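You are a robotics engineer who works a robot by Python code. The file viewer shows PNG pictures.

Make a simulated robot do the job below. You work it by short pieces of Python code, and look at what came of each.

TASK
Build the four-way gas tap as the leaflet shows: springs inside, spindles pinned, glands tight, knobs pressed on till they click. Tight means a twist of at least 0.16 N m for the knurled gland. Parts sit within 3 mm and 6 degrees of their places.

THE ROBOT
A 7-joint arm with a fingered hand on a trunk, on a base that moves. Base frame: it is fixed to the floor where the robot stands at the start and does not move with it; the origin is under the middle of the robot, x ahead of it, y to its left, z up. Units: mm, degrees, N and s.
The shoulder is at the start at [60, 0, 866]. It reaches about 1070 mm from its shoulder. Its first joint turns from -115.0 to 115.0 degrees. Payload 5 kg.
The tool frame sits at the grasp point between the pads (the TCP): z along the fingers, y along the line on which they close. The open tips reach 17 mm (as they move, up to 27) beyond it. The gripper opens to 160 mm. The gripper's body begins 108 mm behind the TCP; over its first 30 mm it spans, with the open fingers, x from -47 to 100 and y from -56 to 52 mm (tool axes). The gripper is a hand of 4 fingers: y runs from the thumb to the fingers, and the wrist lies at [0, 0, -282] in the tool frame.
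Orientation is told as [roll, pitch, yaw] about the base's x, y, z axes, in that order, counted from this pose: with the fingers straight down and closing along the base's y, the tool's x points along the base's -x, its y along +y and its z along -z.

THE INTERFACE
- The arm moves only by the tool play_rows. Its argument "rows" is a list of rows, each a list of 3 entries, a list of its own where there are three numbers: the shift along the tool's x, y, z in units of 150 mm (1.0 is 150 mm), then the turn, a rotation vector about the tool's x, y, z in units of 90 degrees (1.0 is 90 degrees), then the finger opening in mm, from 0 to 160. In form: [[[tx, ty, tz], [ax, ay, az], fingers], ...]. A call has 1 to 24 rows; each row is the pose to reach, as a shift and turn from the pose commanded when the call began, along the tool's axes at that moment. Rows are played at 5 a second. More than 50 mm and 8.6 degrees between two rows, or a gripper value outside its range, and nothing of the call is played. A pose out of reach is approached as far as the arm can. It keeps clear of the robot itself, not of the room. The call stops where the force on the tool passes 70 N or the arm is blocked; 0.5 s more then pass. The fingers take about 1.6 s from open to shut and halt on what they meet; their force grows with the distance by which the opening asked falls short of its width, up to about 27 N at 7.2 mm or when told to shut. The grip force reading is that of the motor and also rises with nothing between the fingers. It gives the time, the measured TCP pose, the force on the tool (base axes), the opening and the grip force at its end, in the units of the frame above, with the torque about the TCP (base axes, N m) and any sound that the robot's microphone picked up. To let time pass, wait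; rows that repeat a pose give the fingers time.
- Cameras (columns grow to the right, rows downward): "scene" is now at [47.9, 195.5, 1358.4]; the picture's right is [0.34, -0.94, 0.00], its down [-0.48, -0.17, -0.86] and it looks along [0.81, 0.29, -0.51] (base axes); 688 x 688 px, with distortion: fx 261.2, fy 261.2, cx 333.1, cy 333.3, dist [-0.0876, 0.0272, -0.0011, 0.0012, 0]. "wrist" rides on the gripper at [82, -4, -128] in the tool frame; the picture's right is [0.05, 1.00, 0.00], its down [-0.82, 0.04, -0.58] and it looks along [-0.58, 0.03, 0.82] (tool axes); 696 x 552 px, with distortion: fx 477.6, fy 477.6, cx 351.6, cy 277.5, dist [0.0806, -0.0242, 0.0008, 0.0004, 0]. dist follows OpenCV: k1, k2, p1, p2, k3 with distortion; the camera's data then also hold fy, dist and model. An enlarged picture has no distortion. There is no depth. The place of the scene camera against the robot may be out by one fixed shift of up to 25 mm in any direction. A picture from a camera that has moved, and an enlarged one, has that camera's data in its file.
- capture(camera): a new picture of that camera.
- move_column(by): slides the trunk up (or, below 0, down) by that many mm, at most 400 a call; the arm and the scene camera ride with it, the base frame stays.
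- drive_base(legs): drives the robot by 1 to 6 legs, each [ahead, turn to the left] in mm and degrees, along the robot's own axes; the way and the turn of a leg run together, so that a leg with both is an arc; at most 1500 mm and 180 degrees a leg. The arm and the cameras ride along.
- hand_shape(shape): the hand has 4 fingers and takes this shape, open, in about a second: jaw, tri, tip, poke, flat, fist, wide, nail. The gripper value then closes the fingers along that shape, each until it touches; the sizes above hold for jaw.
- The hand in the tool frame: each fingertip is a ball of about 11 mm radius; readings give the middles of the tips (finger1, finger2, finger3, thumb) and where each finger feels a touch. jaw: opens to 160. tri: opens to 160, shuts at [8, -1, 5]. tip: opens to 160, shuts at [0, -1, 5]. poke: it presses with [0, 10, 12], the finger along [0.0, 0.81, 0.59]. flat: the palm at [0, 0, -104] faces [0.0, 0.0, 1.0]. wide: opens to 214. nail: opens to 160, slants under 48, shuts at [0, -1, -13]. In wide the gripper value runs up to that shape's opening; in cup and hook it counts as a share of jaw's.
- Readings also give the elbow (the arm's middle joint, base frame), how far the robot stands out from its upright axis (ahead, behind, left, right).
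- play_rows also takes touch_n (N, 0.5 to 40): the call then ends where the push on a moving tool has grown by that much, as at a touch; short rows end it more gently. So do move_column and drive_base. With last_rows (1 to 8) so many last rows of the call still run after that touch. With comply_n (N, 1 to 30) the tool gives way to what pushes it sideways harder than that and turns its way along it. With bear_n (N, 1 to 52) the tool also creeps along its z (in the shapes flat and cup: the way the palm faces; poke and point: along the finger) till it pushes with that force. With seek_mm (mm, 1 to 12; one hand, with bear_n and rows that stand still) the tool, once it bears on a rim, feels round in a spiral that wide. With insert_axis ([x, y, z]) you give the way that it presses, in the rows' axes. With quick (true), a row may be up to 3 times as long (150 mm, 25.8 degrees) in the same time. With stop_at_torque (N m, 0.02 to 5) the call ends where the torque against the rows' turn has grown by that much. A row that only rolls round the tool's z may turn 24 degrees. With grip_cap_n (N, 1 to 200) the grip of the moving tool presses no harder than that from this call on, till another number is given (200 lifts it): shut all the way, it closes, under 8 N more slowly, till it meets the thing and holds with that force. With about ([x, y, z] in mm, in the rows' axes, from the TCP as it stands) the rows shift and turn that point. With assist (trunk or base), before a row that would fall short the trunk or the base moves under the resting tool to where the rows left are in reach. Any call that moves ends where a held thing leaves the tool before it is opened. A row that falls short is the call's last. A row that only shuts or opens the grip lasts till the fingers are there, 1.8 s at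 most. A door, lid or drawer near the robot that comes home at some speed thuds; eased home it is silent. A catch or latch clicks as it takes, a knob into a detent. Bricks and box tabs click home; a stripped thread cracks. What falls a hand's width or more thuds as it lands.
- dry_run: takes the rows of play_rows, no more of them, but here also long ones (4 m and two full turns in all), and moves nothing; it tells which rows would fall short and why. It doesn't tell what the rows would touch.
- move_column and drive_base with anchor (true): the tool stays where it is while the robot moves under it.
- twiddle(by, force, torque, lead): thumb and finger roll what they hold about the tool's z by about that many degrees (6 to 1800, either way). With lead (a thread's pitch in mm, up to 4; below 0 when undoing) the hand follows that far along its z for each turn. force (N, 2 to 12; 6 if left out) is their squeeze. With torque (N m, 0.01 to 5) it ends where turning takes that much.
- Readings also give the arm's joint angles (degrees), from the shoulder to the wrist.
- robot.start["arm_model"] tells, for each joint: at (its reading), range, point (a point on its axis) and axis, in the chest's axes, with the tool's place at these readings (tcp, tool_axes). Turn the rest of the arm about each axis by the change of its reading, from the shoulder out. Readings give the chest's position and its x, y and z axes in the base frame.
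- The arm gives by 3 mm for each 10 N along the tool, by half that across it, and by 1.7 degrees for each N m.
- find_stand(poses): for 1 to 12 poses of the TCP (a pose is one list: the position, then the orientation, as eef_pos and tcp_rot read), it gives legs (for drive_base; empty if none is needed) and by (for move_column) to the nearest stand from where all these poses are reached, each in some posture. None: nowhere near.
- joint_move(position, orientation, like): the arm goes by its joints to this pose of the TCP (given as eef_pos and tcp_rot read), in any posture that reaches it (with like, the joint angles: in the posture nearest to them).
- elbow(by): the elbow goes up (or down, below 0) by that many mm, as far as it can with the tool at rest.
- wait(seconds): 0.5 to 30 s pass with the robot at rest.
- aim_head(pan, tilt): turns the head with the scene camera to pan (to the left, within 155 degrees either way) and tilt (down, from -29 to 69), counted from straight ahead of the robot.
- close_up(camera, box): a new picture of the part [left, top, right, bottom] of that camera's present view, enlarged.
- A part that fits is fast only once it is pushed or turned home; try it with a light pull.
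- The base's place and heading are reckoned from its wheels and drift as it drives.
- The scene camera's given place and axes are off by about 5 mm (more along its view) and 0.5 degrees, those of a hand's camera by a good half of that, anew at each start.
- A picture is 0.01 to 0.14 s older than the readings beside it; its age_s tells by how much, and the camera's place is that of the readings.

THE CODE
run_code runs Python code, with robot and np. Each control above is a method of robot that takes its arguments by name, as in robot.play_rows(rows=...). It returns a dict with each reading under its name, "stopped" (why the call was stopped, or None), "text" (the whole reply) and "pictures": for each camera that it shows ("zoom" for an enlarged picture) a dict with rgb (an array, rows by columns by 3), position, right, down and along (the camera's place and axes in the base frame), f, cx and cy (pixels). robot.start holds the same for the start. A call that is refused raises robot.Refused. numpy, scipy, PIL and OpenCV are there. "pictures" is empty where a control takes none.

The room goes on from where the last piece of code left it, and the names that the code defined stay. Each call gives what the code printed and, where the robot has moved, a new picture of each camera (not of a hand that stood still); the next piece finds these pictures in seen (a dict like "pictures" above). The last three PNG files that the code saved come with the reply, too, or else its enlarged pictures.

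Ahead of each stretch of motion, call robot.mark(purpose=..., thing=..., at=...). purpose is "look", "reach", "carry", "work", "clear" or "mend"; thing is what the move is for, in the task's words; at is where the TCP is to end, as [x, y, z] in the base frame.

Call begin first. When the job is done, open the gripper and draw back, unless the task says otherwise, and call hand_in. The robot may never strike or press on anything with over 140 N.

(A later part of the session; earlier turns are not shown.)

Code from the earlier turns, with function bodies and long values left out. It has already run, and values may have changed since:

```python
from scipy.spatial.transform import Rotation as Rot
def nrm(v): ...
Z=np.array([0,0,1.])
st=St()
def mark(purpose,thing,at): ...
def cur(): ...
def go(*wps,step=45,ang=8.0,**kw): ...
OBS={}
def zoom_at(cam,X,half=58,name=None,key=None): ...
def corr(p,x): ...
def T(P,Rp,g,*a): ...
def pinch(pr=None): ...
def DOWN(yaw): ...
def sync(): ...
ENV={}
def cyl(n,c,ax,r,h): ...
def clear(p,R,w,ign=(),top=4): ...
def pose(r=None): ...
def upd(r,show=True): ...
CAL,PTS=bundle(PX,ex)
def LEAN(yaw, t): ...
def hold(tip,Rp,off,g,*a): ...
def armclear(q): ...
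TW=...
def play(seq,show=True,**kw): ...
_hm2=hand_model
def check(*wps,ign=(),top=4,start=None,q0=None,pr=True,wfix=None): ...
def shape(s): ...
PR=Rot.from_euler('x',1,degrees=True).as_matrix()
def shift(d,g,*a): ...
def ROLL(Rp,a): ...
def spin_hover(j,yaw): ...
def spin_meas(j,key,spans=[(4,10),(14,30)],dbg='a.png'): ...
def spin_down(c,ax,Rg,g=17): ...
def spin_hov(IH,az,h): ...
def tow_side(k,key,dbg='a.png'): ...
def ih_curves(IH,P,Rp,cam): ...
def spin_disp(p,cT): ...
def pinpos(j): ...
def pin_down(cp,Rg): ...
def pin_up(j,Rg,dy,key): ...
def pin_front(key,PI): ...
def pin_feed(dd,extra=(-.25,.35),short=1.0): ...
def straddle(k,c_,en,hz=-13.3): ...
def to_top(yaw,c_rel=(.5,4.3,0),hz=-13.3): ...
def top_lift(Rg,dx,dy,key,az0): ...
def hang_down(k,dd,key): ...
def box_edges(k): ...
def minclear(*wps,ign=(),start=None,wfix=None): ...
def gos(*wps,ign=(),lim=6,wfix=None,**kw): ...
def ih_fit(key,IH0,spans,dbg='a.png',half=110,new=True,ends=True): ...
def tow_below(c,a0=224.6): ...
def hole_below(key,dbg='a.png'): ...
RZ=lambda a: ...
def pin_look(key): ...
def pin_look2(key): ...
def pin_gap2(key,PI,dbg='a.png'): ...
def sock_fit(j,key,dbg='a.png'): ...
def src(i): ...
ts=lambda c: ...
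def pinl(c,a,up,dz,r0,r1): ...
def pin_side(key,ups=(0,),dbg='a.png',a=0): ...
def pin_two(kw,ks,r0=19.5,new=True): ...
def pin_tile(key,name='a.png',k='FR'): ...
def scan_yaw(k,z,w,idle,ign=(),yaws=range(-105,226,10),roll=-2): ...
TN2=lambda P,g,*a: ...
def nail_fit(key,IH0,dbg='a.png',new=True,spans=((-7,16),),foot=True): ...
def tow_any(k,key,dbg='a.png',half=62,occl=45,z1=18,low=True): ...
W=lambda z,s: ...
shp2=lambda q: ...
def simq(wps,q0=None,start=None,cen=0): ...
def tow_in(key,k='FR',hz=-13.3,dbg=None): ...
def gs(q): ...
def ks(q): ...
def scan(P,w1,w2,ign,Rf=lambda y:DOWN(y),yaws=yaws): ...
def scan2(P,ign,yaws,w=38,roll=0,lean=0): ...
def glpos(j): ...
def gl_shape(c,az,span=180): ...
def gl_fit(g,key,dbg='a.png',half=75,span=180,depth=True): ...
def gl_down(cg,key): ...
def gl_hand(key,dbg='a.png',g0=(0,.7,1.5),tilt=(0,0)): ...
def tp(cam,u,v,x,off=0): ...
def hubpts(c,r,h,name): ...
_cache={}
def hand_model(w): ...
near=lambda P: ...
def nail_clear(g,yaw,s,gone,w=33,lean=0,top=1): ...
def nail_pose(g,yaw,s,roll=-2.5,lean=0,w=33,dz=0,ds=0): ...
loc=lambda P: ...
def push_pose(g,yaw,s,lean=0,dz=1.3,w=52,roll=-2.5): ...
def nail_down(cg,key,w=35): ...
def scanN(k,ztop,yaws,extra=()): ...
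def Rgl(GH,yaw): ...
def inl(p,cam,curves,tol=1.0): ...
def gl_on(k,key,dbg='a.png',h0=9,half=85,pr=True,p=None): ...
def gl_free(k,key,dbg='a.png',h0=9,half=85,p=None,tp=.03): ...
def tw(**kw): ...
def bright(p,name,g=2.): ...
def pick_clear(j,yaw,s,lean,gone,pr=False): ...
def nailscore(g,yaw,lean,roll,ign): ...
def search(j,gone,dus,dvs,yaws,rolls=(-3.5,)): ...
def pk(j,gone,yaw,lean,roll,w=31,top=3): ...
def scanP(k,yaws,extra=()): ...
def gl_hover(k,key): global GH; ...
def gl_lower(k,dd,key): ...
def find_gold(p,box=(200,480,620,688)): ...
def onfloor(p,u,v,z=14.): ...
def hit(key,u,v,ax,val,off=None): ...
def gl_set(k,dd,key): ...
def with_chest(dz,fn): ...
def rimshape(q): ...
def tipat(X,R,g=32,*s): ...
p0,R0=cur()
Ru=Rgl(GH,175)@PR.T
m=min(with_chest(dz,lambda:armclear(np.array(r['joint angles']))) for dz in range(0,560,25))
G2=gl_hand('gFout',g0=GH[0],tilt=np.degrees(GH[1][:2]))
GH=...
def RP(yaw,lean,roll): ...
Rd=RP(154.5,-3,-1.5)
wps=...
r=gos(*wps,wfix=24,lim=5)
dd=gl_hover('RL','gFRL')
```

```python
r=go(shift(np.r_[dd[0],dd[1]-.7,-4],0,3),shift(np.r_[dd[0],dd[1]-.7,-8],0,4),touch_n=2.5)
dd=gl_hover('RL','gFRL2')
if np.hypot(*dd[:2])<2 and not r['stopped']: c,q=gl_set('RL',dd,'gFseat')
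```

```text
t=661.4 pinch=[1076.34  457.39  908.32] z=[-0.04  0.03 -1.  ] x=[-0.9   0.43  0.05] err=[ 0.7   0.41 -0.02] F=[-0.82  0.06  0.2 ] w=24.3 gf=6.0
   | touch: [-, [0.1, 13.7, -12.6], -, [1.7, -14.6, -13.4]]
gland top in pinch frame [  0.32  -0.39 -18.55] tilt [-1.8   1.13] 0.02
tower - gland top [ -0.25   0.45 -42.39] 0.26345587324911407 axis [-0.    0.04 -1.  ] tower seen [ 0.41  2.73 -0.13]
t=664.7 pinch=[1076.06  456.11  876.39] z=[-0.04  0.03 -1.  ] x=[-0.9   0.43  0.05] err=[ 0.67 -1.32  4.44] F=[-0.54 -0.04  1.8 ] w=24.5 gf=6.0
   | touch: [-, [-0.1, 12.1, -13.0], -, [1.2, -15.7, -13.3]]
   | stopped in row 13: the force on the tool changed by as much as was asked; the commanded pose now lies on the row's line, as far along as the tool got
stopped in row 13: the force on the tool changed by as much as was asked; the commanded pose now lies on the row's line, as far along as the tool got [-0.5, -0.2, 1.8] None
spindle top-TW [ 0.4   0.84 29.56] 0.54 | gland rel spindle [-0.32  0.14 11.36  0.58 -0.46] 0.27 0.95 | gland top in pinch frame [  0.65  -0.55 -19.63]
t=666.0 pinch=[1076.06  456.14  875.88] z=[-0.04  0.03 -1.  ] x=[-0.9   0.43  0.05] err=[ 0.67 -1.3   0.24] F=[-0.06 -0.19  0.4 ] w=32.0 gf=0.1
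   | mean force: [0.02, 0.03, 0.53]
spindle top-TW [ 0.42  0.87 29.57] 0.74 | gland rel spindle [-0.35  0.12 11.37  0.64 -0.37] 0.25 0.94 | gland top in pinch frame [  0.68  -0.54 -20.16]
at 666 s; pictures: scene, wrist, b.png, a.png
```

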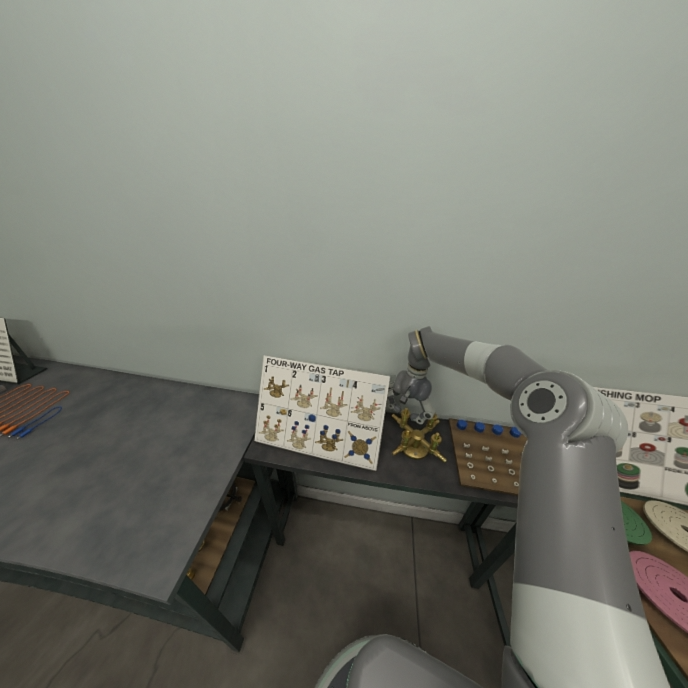

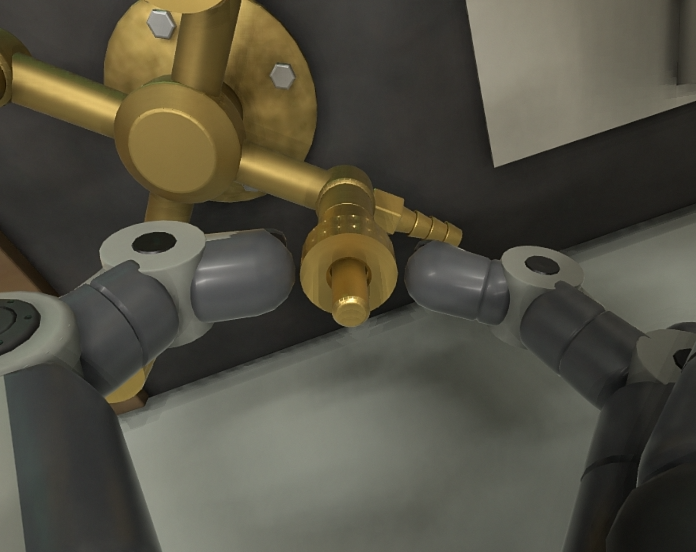

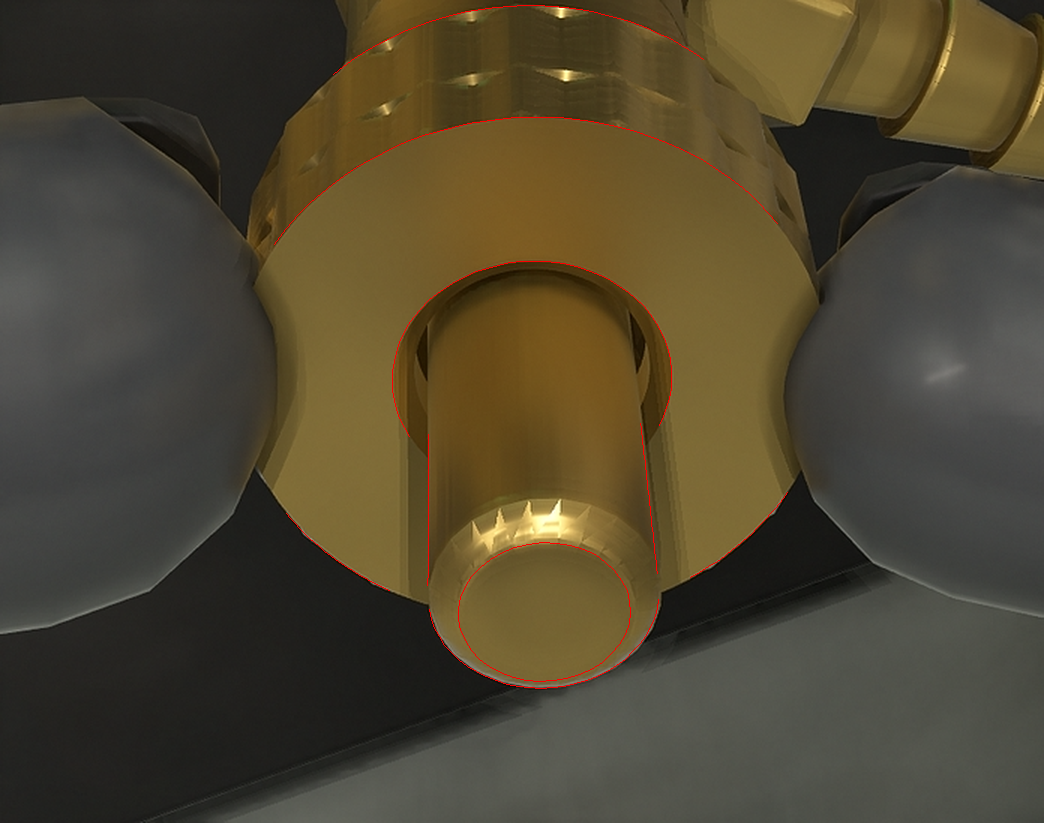

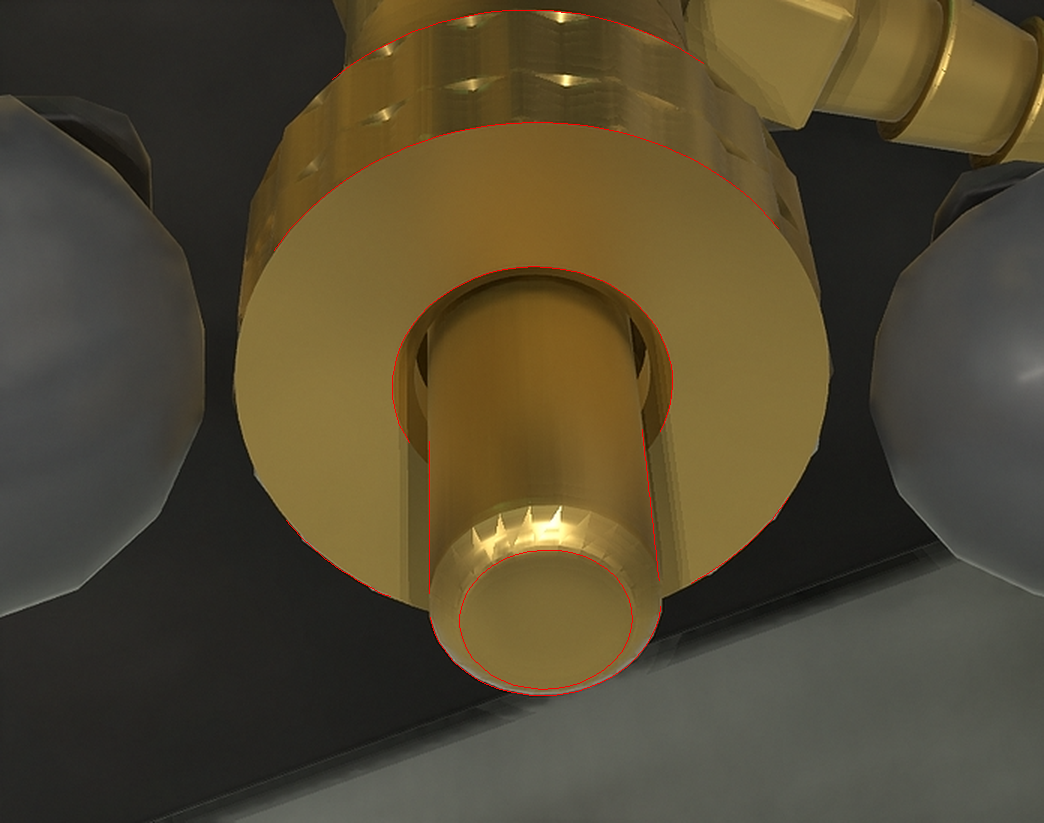

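```python
cyl('GRL',TW['RL']-Z*1,Z,14.5,12)
_hm_nail=hand_model
def hand_model(w):
    if st.shape!='jaw': return _hm_nail(w)
    key=('jaw',round(w,1),st.idle)
    if key in _cache: return _cache[key]
    C_,r_,nm=_hm2(w) if False else _hand_model_base(w)
    keep=[i for i,n in enumerate(nm) if not n.startswith(('f1','f3'))]
    C2=[C_[keep]];r2=[r_[keep]];n2=[nm[i] for i in keep]
    for wo in ((w,) if st.idle>=125 else (w,0,-30)):
        Co,ro,no=_hand_model_base(wo);i=[k for k,n in enumerate(no) if n.startswith('finger')]
        for x,name in((30,'f1'),(-30,'f3')): C2.append(Co[i]+[x,0,0]);r2.append(ro[i]);n2+=[name]*len(i)
    _cache[key]=(np.vstack(C2),np.concatenate(r2),n2);return _cache[key]
def _hand_model_base(w):
    s=st.shape;st.shape='tip'
    try: return _hm2(w)
    finally: st.shape=s
st.shape='jaw'
def win(k,yaws,lean=None,zm=1.5):
    out=[]
    for y in yaws:
        m=[]
        for w,idle in((26,95),(38,125)):
            st.idle=idle;p,R,_=T(TW[k]+Z*zm,DOWN(y),w);m.append(clear(p,R,w,('S'+k,'tow'+k,'pin'+k,'G'+k),1)[0])
        out.append((y,)+min(m))
    st.idle=125;return out
for k in('FR','FL','RR','RL'):
    print(k,[f'{y}:{d:.0f}{o[:4]}/{n[:6]}' for y,d,o,n in win(k,range(-100,261,15))])
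st.shape='nail'
```

```text
FR ['-100:14SRR/thumb', '-85:14SRR/thumb', '-70:19SRR/thumb', '-55:22hub/thumbn', '-40:22hub/thumbn', '-25:22SFL/thumb', '-10:14SFL/thumb', '5:14SFL/thumb', '20:19SFL/thumb', '35:13GRR/f1', '50:5GRR/f1', '65:7GRR/f1', '80:15GRR/f1', '95:14GRR/finger', '110:10GRR/f3', '125:4GRR/f3', '140:5GFL/f1', '155:7GFL/f1', '170:15GFL/f1', '185:14GFL/finger', '200:10GFL/f3', '215:4GFL/f3', '230:10GFL/f3', '245:21GFL/f3', '260:14SRR/thumb']
FL ['-100:14SRL/thumb', '-85:14SRL/thumb', '-70:19SRL/thumb', '-55:13GFR/f1', '-40:5leaf/thumb', '-25:-5leaf/thumb', '-10:-5leaf/thumb', '5:5leaf/thumb', '20:10GFR/f3', '35:-12leaf/cam', '50:-7leaf/cam', '65:6GRL/f1', '80:14GRL/f1', '95:14GRL/finger', '110:9GRL/f3', '125:-2leaf/f1', '140:0leaf/f1', '155:6leaf/finger', '170:6leaf/finger', '185:-2leaf/f3', '200:-0leaf/f3', '215:4leaf/f3', '230:12leaf/f3', '245:22SRL/thumb', '260:14SRL/thumb']
RR ['-100:15GFR/f1', '-85:14GFR/finger', '-70:10GFR/f3', '-55:5GFR/f3', '-40:4wall/cam', '-25:-8wall/cam', '-10:-14wall/cam', '5:-14wall/cam', '20:-7wall/cam', '35:6wall/cam', '50:22hub/thumbn', '65:22wall/f1', '80:14SFR/thumb', '95:14SFR/thumb', '110:19SFR/thumb', '125:13GRL/f1', '140:5GRL/f1', '155:6GRL/f1', '170:14GRL/f1', '185:14GRL/finger', '200:9GRL/f3', '215:4GRL/f3', '230:5GFR/f1', '245:7GFR/f1', '260:15GFR/f1']
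RL ['-100:8leaf/box', '-85:-8leaf/box', '-70:-5leaf/box', '-55:5GFL/f3', '-40:4wall/cam', '-25:-8wall/cam', '-10:-15wall/cam', '5:-14wall/cam', '20:-7wall/cam', '35:4GRR/f3', '50:10GRR/f3', '65:17leaf/cam', '80:-4leaf/cam', '95:-21leaf/cam', '110:-1leaf/cam', '125:12leaf/palm', '140:8leaf/palm', '155:10leaf/palm', '170:14SRR/thumb', '185:12leaf/f1', '200:16leaf/palm', '215:10leaf/palm', '230:5GFL/f1', '245:7GFL/f1', '260:8leaf/box']
at 666 s; pictures: none, as the robot has not moved
```

```python
st.shape='nail';st.idle=125
p0,R0=cur()
wps=[shift(Z*20,32,20),shift(Z*39+[0,-1,0],32,19),(p0+[-4,-28,50],R0,32,28),(np.array([1030,395,950.]),DOWN(182),60,35)]
q=check(*wps,top=6,ign=('GRL',),wfix=32);print(clear(*wps[-1][:2],160,(),3));st.shape='jaw';print(clear(*wps[-1][:2],160,(),3))
w2=[(np.array([995,371,945.]),DOWN(228),36,35),(TW['FR']+Z*50,DOWN(240),36,20),(TW['FR']+Z*22,DOWN(240),36,14)]
for w_ in(160,100,36): check(*w2[:(1 if w_>36 else 3)],start=wps[-1][:2],q0=q,top=4,wfix=w_)
st.shape='nail'
```

```text
clear [(-12.8, 'leaflet', 'f1', 16), (8.7, 'gusset', 'f1', 0), (9.5, 'wall', 'f3', 0), (9.8, 'SRL', 'thumb', 0), (11.0, 'towRL', 'thumb', 0), (17.0, 'GRR', 'thumbhub', 0)] of 19 | arm (40.0, 'wall') q [ 21.  42.  47.  83. -55.  82. -91.] margin 60 ikerr 0.0
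[(11.9, 'leaflet', 'f3'), (42.7, 'SFL', 'fingertip'), (47.0, 'GFL', 'fingernail')]
[(17.3, 'leaflet', 'finger'), (27.7, 'SFL', 'f1'), (32.5, 'SRL', 'f3')]
clear [(15.9, 'SFL', 'f3', 10), (18.4, 'leaflet', 'f3', 3), (31.8, 'GFL', 'f3', 11), (35.4, 'SRL', 'f3', 0)] of 15 | arm (98.2, 'wall') q [  32.   40.   56.   93.  -58.   79. -137.] margin 35 ikerr 0.0
clear [(13.3, 'SFL', 'f3', 12), (21.0, 'SRL', 'f3', 0), (31.0, 'GFL', 'f3', 13), (34.2, 'GRL', 'f3', 0)] of 15 | arm (98.2, 'wall') q [  32.   40.   56.   93.  -58.   79. -137.] margin 35 ikerr 0.0
clear [(4.8, 'GFR', 'fingertip', 23), (13.0, 'SFR', 'fingertip', 21), (13.6, 'towFR', 'fingertip', 23), (23.1, 'GFL', 'f3', 23)] of 23 | arm (98.2, 'wall') q [  33.   42.   57.   95.  -60.   76. -146.] margin 26 ikerr 0.0
at 666 s; pictures: none, as the robot has not moved
```

```python
wps=[shift(Z*20,32,20),shift(Z*39+[0,-1,0],32,19),(p0+[-3,-28,50],R0,32,28),(np.array([1050,372,948.]),DOWN(157),32,35)]
q=check(*wps,top=4,ign=('GRL',));print(clear(*wps[-1][:2],160,(),3));st.shape='jaw';print(clear(*wps[-1][:2],160,(),3))
w2=[(np.array([1010,364,950.]),DOWN(195),36,35),(TW['FR']+[3,0,60],DOWN(230),36,30),(TW['FR']+Z*45,DOWN(238),36,15),(TW['FR']+Z*30,DOWN(240),36,10)]
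for w_ in(160,100,36): check(*w2[:(2 if w_>36 else 4)],start=wps[-1][:2],q0=q,top=4,wfix=w_)
st.shape='nail'
mark('clear','gland',wps[-1][0])
r=gos(*wps,ign=('GRL',),lim=5,grip_cap_n=25)
if not r['stopped']:
    mark('reach','gland',TW['FR']+Z*2)
    shape('jaw');print(st.r['fingertips'])
    r=gos(*w2,lim=5,wfix=36);print(r['fingertips'],r['joint angles'])
    c,q=gl_free('FR','jFR0',h0=9.4,half=75)
```

```text
clear [(6.9, 'leaflet', 'f1', 5), (8.7, 'gusset', 'f1', 0), (9.5, 'wall', 'f3', 0), (9.8, 'SRL', 'thumb', 0)] of 18 | arm (40.0, 'wall') q [ 20.  43.  43.  79. -53.  82. -74.] margin 61 ikerr 0.0
[(13.5, 'SRL', 'fingernail'), (32.0, 'GRL', 'fingernail'), (34.6, 'leaflet', 'f1')]
[(13.5, 'SRL', 'fingernail'), (32.0, 'GRL', 'fingernail'), (43.0, 'towRL', 'fingernail')]
clear [(13.2, 'SFL', 'f3', 17), (13.7, 'SRL', 'fingernail', 0), (32.2, 'GFL', 'f3', 19), (32.2, 'GRL', 'fingernail', 0)] of 24 | arm (79.1, 'wall') q [  33.   40.   57.   93.  -58.   79. -139.] margin 33 ikerr 0.0
clear [(19.8, 'SFL', 'f3', 20), (24.3, 'SRL', 'fingertip', 0), (32.4, 'GFL', 'f3', 21), (35.1, 'GRL', 'fingernail', 0)] of 24 | arm (79.1, 'wall') q [  33.   40.   57.   93.  -58.   79. -139.] margin 33 ikerr 0.0
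clear [(9.3, 'GFR', 'fingertip', 29), (13.0, 'SFR', 'fingertip', 29), (18.7, 'towFR', 'fingernail', 29), (20.8, 'SRR', 'f3', 0)] of 29 | arm (79.1, 'wall') q [  34.   41.   57.   95.  -60.   77. -145.] margin 27 ikerr 0.0
t=667.9 pinch=[1049.29  371.04  942.85] z=[-0.01 -0.01 -1.  ] x=[-0.92  0.4   0.  ] err=[-0.43 -0.34  0.05] F=[ 0.13  0.06 -0.2 ] w=32.0 gf=0.1
[[29.4, 90.6, 5.6], [0.4, 85.0, 7.6], [-30.7, 90.7, 6.0], [0.4, -88.9, 4.8]]
t=672.0 pinch=[989.76 366.27 909.9 ] z=[ 0.02 -0.01 -1.  ] x=[-0.5  -0.86 -0.  ] err=[ 0.85 -0.09  0.5 ] F=[ 0.86 -0.28  0.5 ] w=35.2 gf=0.0
[[30.1, 28.8, 5.5], [0.4, 27.5, 6.0], [-30.6, 28.1, 6.0], [-0.1, -30.4, 3.9]] [33.2, 42.7, 56.7, 95.6, -60.1, 75.1, -145.1]
spindle top-TW [ 1.53  1.43 30.9 ] 0.51 | gland rel spindle [-0.78 -0.2   9.87  0.48  0.45] 0.24 0.94 | gland top in pinch frame [-1.04  1.69 14.  ]
at 672 s; pictures: scene, wrist, a.png
```

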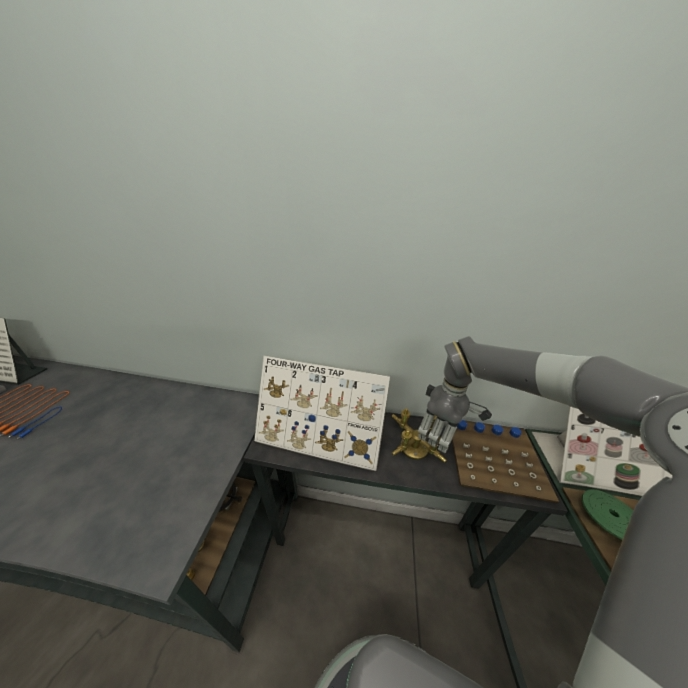

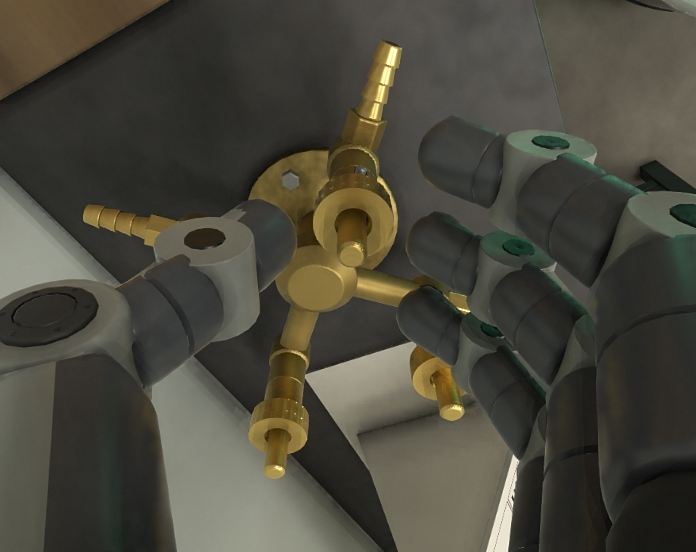

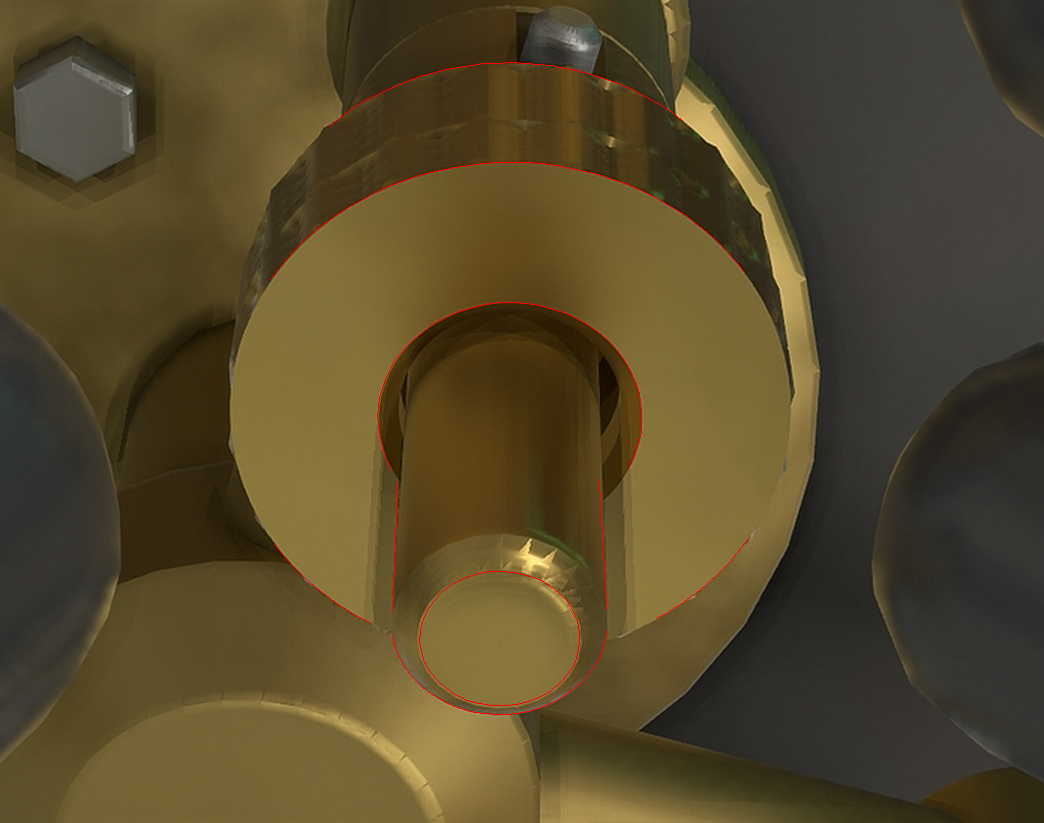

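```python
def zroll(R,deg): return R@Rot.from_euler('z',deg,degrees=True).as_matrix()
def yawof(R): return np.degrees(np.arctan2(R[1,0],R[0,0]))
def Mz(r): return round(float(r['moment'][2]),3)
def turn_rows(p0,R0,deg,w,lead=2.,step=23.5):
    n=int(np.ceil(abs(deg)/step));return [(p0+R0[:,2]*lead*deg*i/n/360,zroll(R0,deg*i/n),w) for i in range(1,n+1)]
def seat_on(c,w=35,ztop=-5.5):
    P,Rp=pinch();d=c-(P+Rp@np.array([0,0,ztop]))
    return go(shift(d+Z*10,w,10),shift(d,w,6),touch_n=4)
r=seat_on(c)
c,q=gl_free('FR','jFR1',h0=9.4,half=75,dbg='b.png')
mark('work','gland',TW['FR']+Z*2)
p0,R0=cur()
r=play([(p0,R0,24)]);print(r['fingertips'],r['moment'])
try:
    r=play(turn_rows(p0,R0,210,24),stop_at_torque=0.1)
except robot.Refused as e: print('refused',e)
print(r['text'])
```

```text
t=673.3 pinch=[988.93 367.45 890.09] z=[ 0.02 -0.01 -1.  ] x=[-0.5  -0.86 -0.  ] err=[ 0.65 -0.54  0.22] F=[ 0.41  0.29 -0.1 ] w=35.2 gf=0.1
spindle top-TW [ 0.92  1.05 30.47] 0.49 | gland rel spindle [-0.81 -0.24  9.93  0.5   0.46] 0.26 0.98 | gland top in pinch frame [ 0.2   0.4  -5.41]
t=674.2 pinch=[989.8  365.95 889.54] z=[ 0.02 -0.01 -1.  ] x=[-0.51 -0.86 -0.  ] err=[ 1.5  -2.02 -0.34] F=[ 4.06 -1.73  0.2 ] w=25.8 gf=10.3
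   | mean force: [1.12, -0.26, -0.03]
   | touch: [-, [0.8, 15.0, 6.4], -, [0.9, -14.4, 4.1]]
[[30.6, 21.5, 5.3], [0.4, 24.5, 5.4], [-29.4, 20.9, 5.0], [0.4, -23.5, 3.5]] [0.04, 0.01, 0.02]
t=676.5 pinch=[988.57 368.05 886.52] z=[-0.01  0.02 -1.  ] x=[0.87 0.5  0.  ] err=[ 1.24 -0.91 -2.19] F=[-0.51  0.37  0.  ] w=24.3 gf=3.6
   | touch: [-, [0.6, 15.1, 5.9], -, [0.7, -14.4, 3.7]]
clock: 676.5
eef_pos: [828.3, 653.5, 892.9]
tcp_rot: [-0.2, 0.3, -132.4]
force: [-0.6, 0.2, 0.0]
moment: [0.0, -0.01, 0.05]
grip_width: 24.3
finger_force: 3.6
shape: jaw
fingertips: [[29.8, 21.1, 5.6], [0.4, 24.5, 5.4], [-29.9, 20.9, 5.6], [-0.5, -25.4, 4.1]]
touch: [-, [0.6, 15.1, 5.9], -, [0.7, -14.4, 3.7]]
joint angles: [8.1, 32.2, 19.2, 96.5, -29.2, 62.5, 50.1]
elbow: [516.7, 516.8, 1378.0]
joints allow a turn about the tool's z of: [230.0, -240.0]
trunk travel left (down, up): [-680.0, 310.0]
robot x, y, heading: [220.7, 492.1, 8.8]
stands out: [712.0, 302.0, 345.0, 345.0]
chest position: [219.6, 492.4, 1070.0]
chest axes: [[0.9882, 0.1533, -0.0001], [-0.1533, 0.9882, -0.0001], [0.0001, 0.0001, 1.0]]
head pan, tilt: [19.8, 30.9]
at 677 s; pictures: scene, wrist, b.png
```

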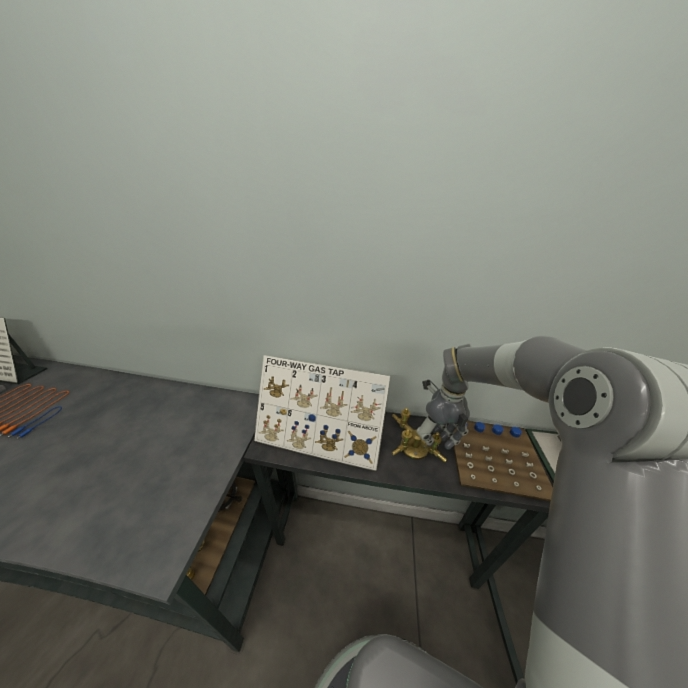

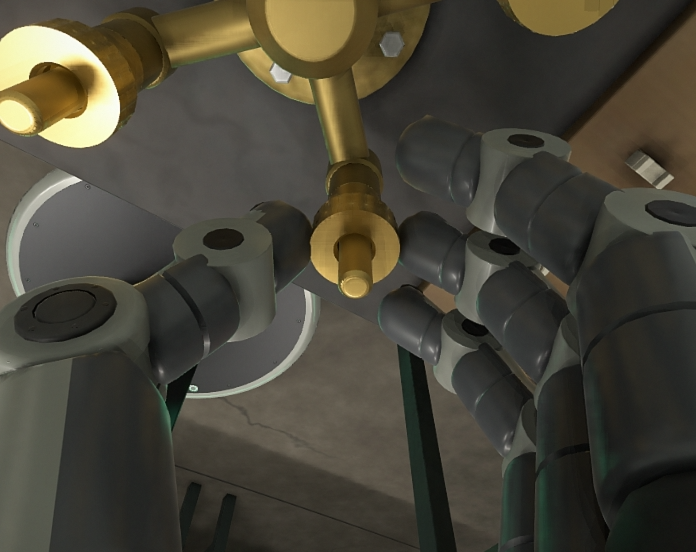

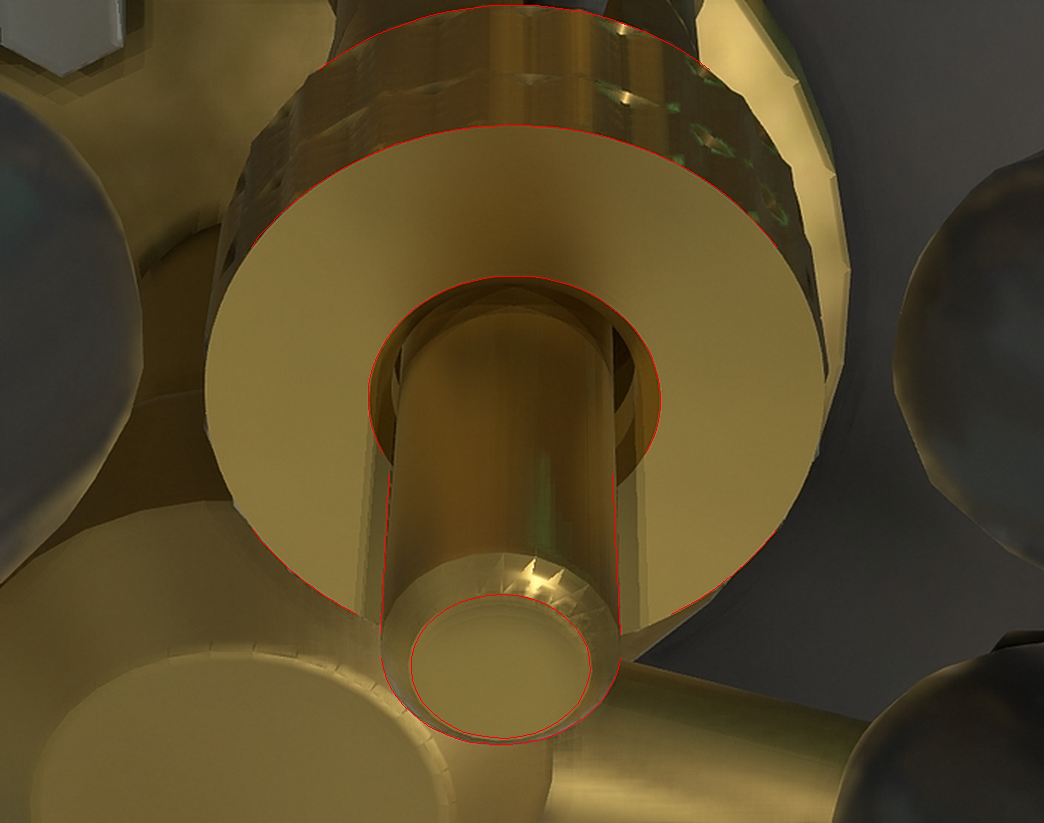

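```python
c,q=gl_free('FR','jFR2',h0=8.4,half=75,dbg='b.png')
z=zoom_at('scene',TW['FR']+Z*5,20,'a.png')
```

```text
spindle top-TW [ 2.19  0.41 28.06] 0.47 | gland rel spindle [-0.28  0.01  9.5  -0.07  0.16] 0.01 0.79 | gland top in pinch frame [ 0.99  1.48 -6.17]
at 677 s; pictures: b.png, a.png
```

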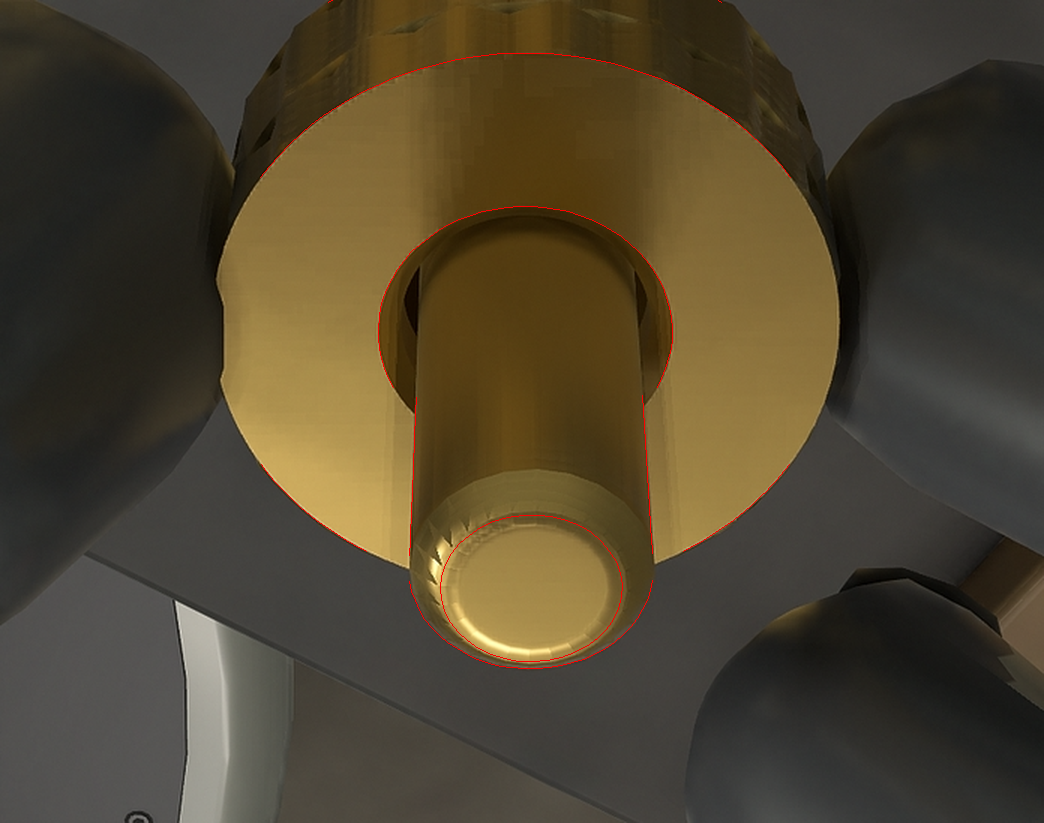

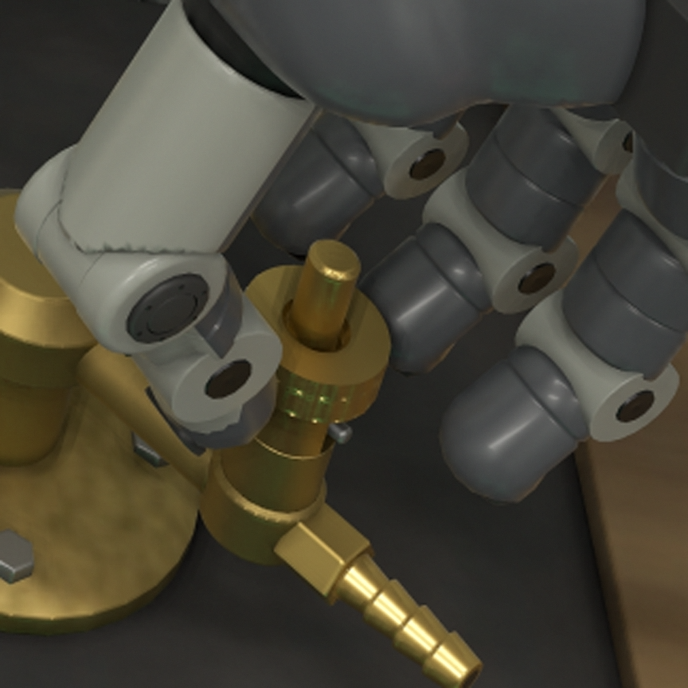

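```python
def gl_h(k,key,h0,dbg='b.png'):
    """height of the gland's top over the tower, gland taken as concentric with the spindle's top"""
    c,q=gl_free(k,key,h0=h0,half=75,dbg=dbg);p=OBS[key];cam=corr(p,CAL);vd=nrm(c-cam['position']);hz=np.r_[vd[:2],0];t=(q[:2]@hz[:2])/(hz@hz)
    h=q[2]-t*vd[2];print('   concentric height',round(h,2));return c,h
p1,R1=cur()
r=play([(p1,R1,35)]+turn_rows(p1,R1,-210,35,lead=0))
print(r['joint angles'],r['fingertips'])
c,h=gl_h('FR','jFR3',8.6)
_=gl_free('FR','x',h0=9.4,p=OBS['jFR1'],dbg=None)
```

```text
t=679.6 pinch=[987.94 367.37 887.52] z=[ 0.01 -0.   -1.  ] x=[-0.5  -0.87 -0.  ] err=[-0.33 -0.62 -1.19] F=[0.15 0.79 0.1 ] w=33.6 gf=0.0
[32.8, 44.2, 56.0, 96.4, -61.0, 73.2, -143.8] [[29.8, 27.9, 7.2], [-0.8, 27.7, 7.5], [-29.8, 29.3, 6.9], [0.4, -30.5, 4.2]]
spindle top-TW [ 0.43  0.51 29.96] 0.46 | gland rel spindle [-0.58  0.2   8.72  0.49  0.41] 0.24 0.9 | gland top in pinch frame [-0.15 -0.26 -6.26]
   concentric height 8.58
spindle top-TW [ 0.92  1.05 30.47] 0.49 | gland rel spindle [-0.81 -0.24  9.93  0.5   0.46] 0.26 0.98 | gland top in pinch frame [ 0.2   0.4  -5.41]
at 680 s; pictures: scene, wrist, b.png
```

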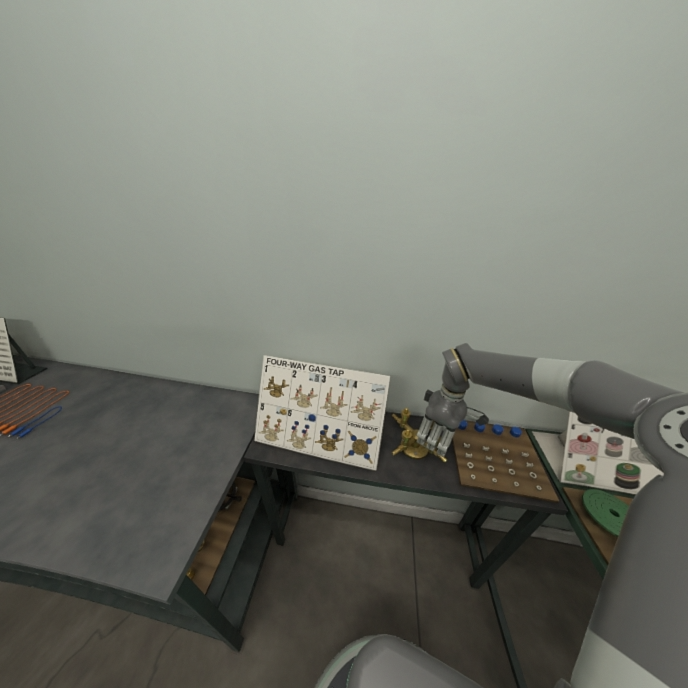

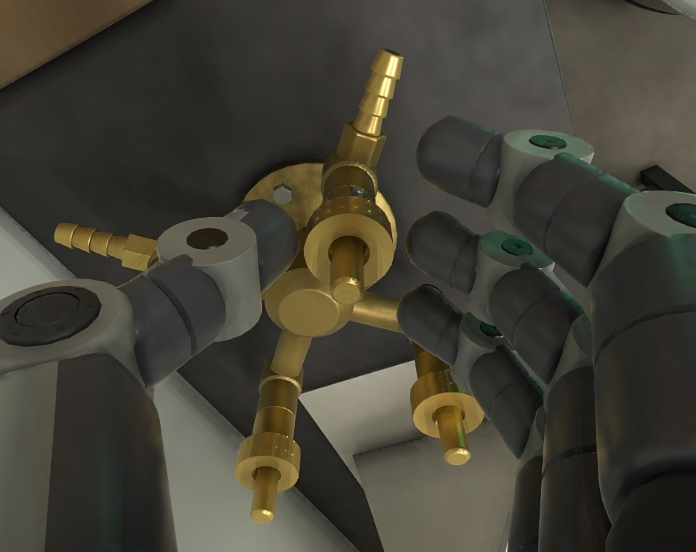

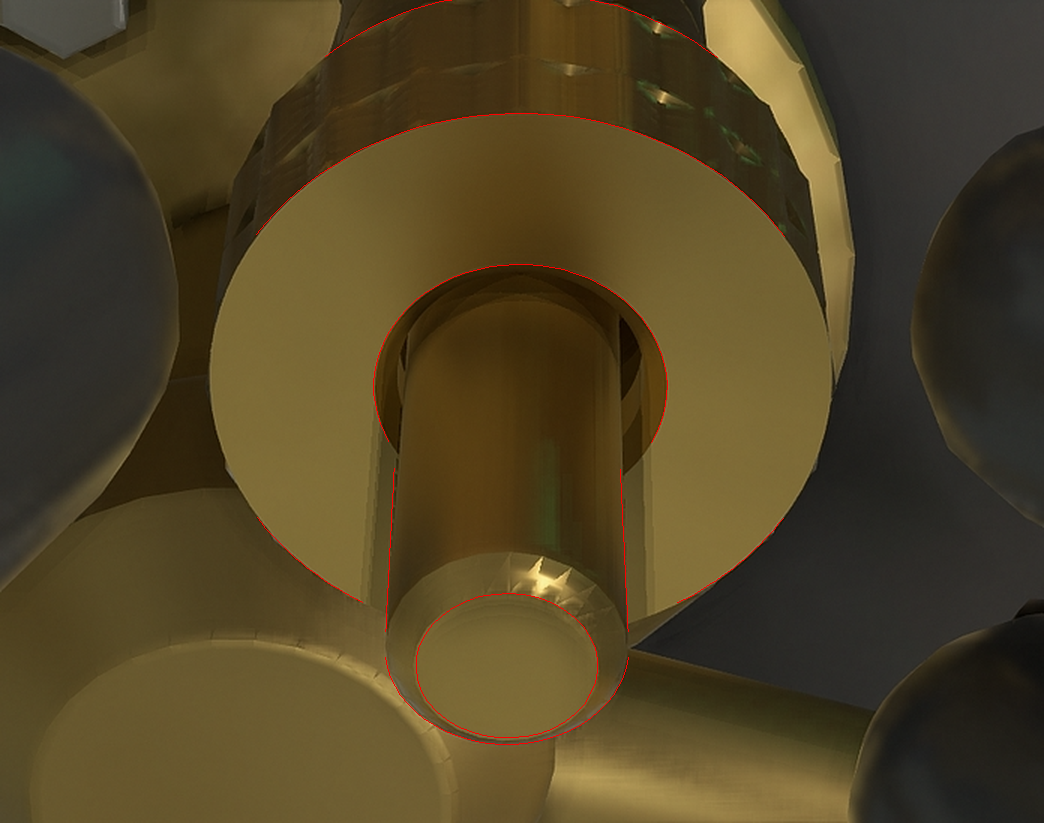

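```python
def stroke(deg,lead=1.5,tq=.1,cap=14,wc=17,back=True,wo=35):
    p0,R0=cur()
    r=play([(p0,R0,wc)],grip_cap_n=cap,show=False);g0=(r['grip_width'],r['finger_force'],Mz(r))
    r=play(turn_rows(p0,R0,deg,wc,lead),stop_at_torque=tq,show=False)
    done=(yawof(R0)-yawof(pose()[1])+20)%360-20
    print(f"t={r['clock']:.1f} grip {g0} -> {r['grip_width'],r['finger_force'],Mz(r)} turned {done:.0f} F={r['force']} stop={r['stopped']} sound={r.get('sound')}")
    if r['stopped']: st.cmd=(p0+R0[:,2]*lead*done/360,zroll(R0,done));return r,done
    if back:
        p1,R1=cur();r=play([(p1,R1,wo)]+turn_rows(p1,R1,-deg,wo,lead=0),grip_cap_n=25,show=False)
    return r,done
r,done=stroke(282)
print(r['joint angles'],r['fingertips'])
c,h=gl_h('FR','jFR4',7.8)
```

```text
t=683.6 grip (23.4, 14.2, 0.01) -> (22.6, 14.4, 0.0) turned 282 F=[3.1, 4.6, -0.8] stop=None sound=None
[30.2, 42.0, 51.6, 96.6, -56.7, 70.7, -145.0] [[30.4, 27.9, 6.0], [0.1, 28.4, 5.2], [-29.6, 28.2, 6.7], [0.0, -28.8, 4.3]]
spindle top-TW [ 0.41  0.8  30.14] 0.46 | gland rel spindle [-0.84 -0.27  8.37  0.58  0.44] 0.26 0.9 | gland top in pinch frame [-0.07 -0.58 -6.26]
   concentric height 7.38
at 688 s; pictures: scene, wrist, b.png
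```

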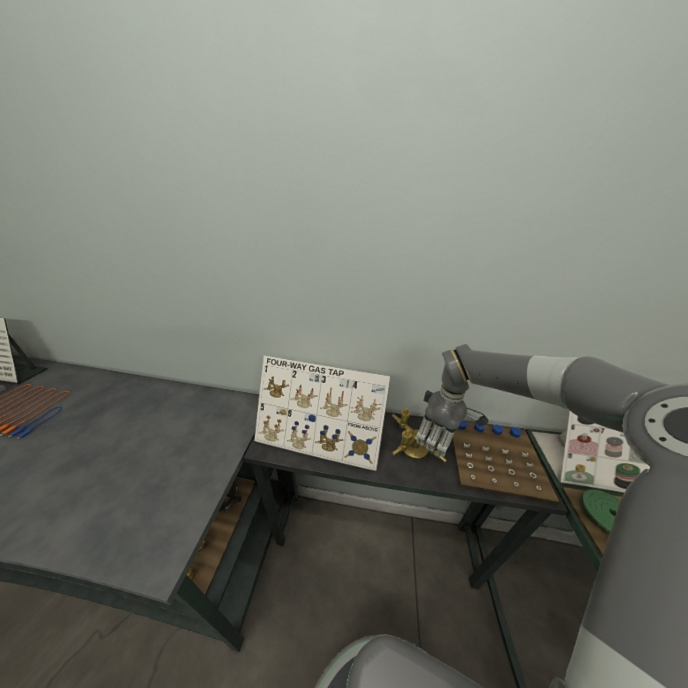

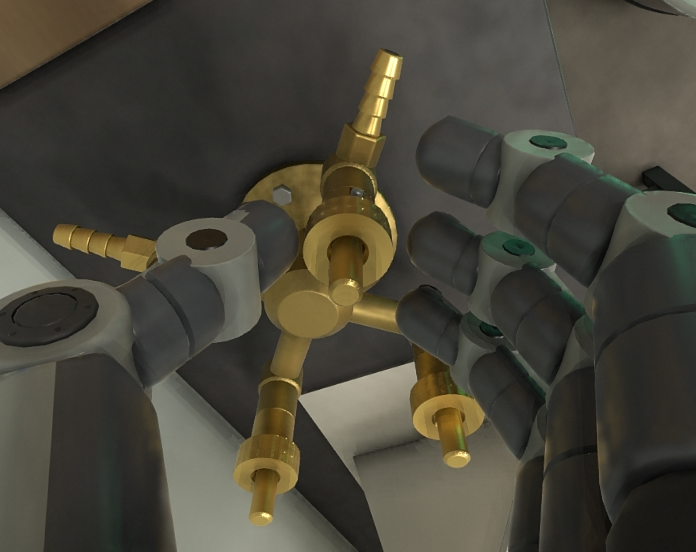

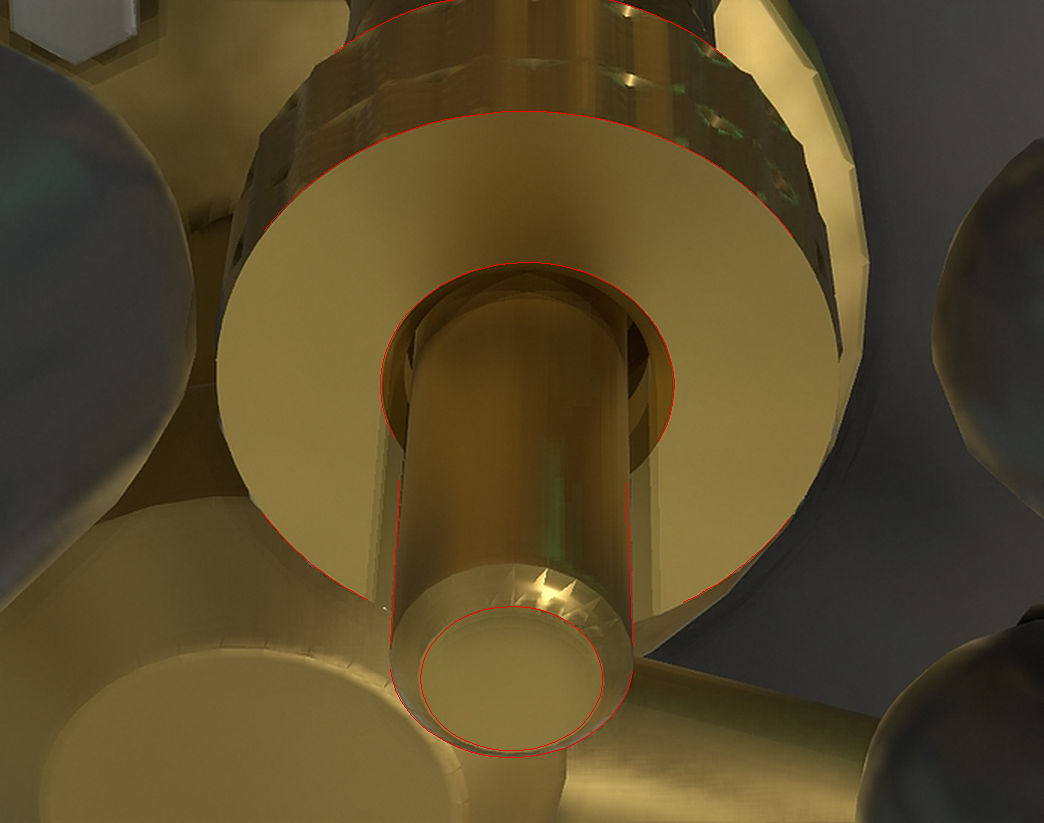

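```python
for i in range(2):
    r,done=stroke(282)
    if r['stopped']: print(r['text']);break
    c,h=gl_h('FR',f'jFR5{i}',h-.6);print(pinch()[0])
```

```text
t=691.9 grip (24.7, 13.9, 0.01) -> (22.7, 14.0, 0.05) turned 282 F=[4.2, 2.7, -0.6] stop=None sound=None
spindle top-TW [ 0.37  0.15 29.72] 0.46 | gland rel spindle [-0.59  0.16  6.67  0.31  0.06] 0.19 0.81 | gland top in pinch frame [-0.33 -0.56 -5.94]
   concentric height 6.47
[987.54 366.98 885.53]
t=700.5 grip (24.1, 14.2, 0.01) -> (21.6, 13.7, 0.03) turned 283 F=[1.9, 4.4, -1.3] stop=None sound=None
spindle top-TW [ 0.97  0.86 30.36] 0.48 | gland rel spindle [-0.66 -0.04  6.04  0.49  0.48] 0.25 0.91 | gland top in pinch frame [-0.23  0.11 -7.25]
   concentric height 5.52
[988.7  367.22 884.24]
at 705 s; pictures: scene, wrist, b.png
```

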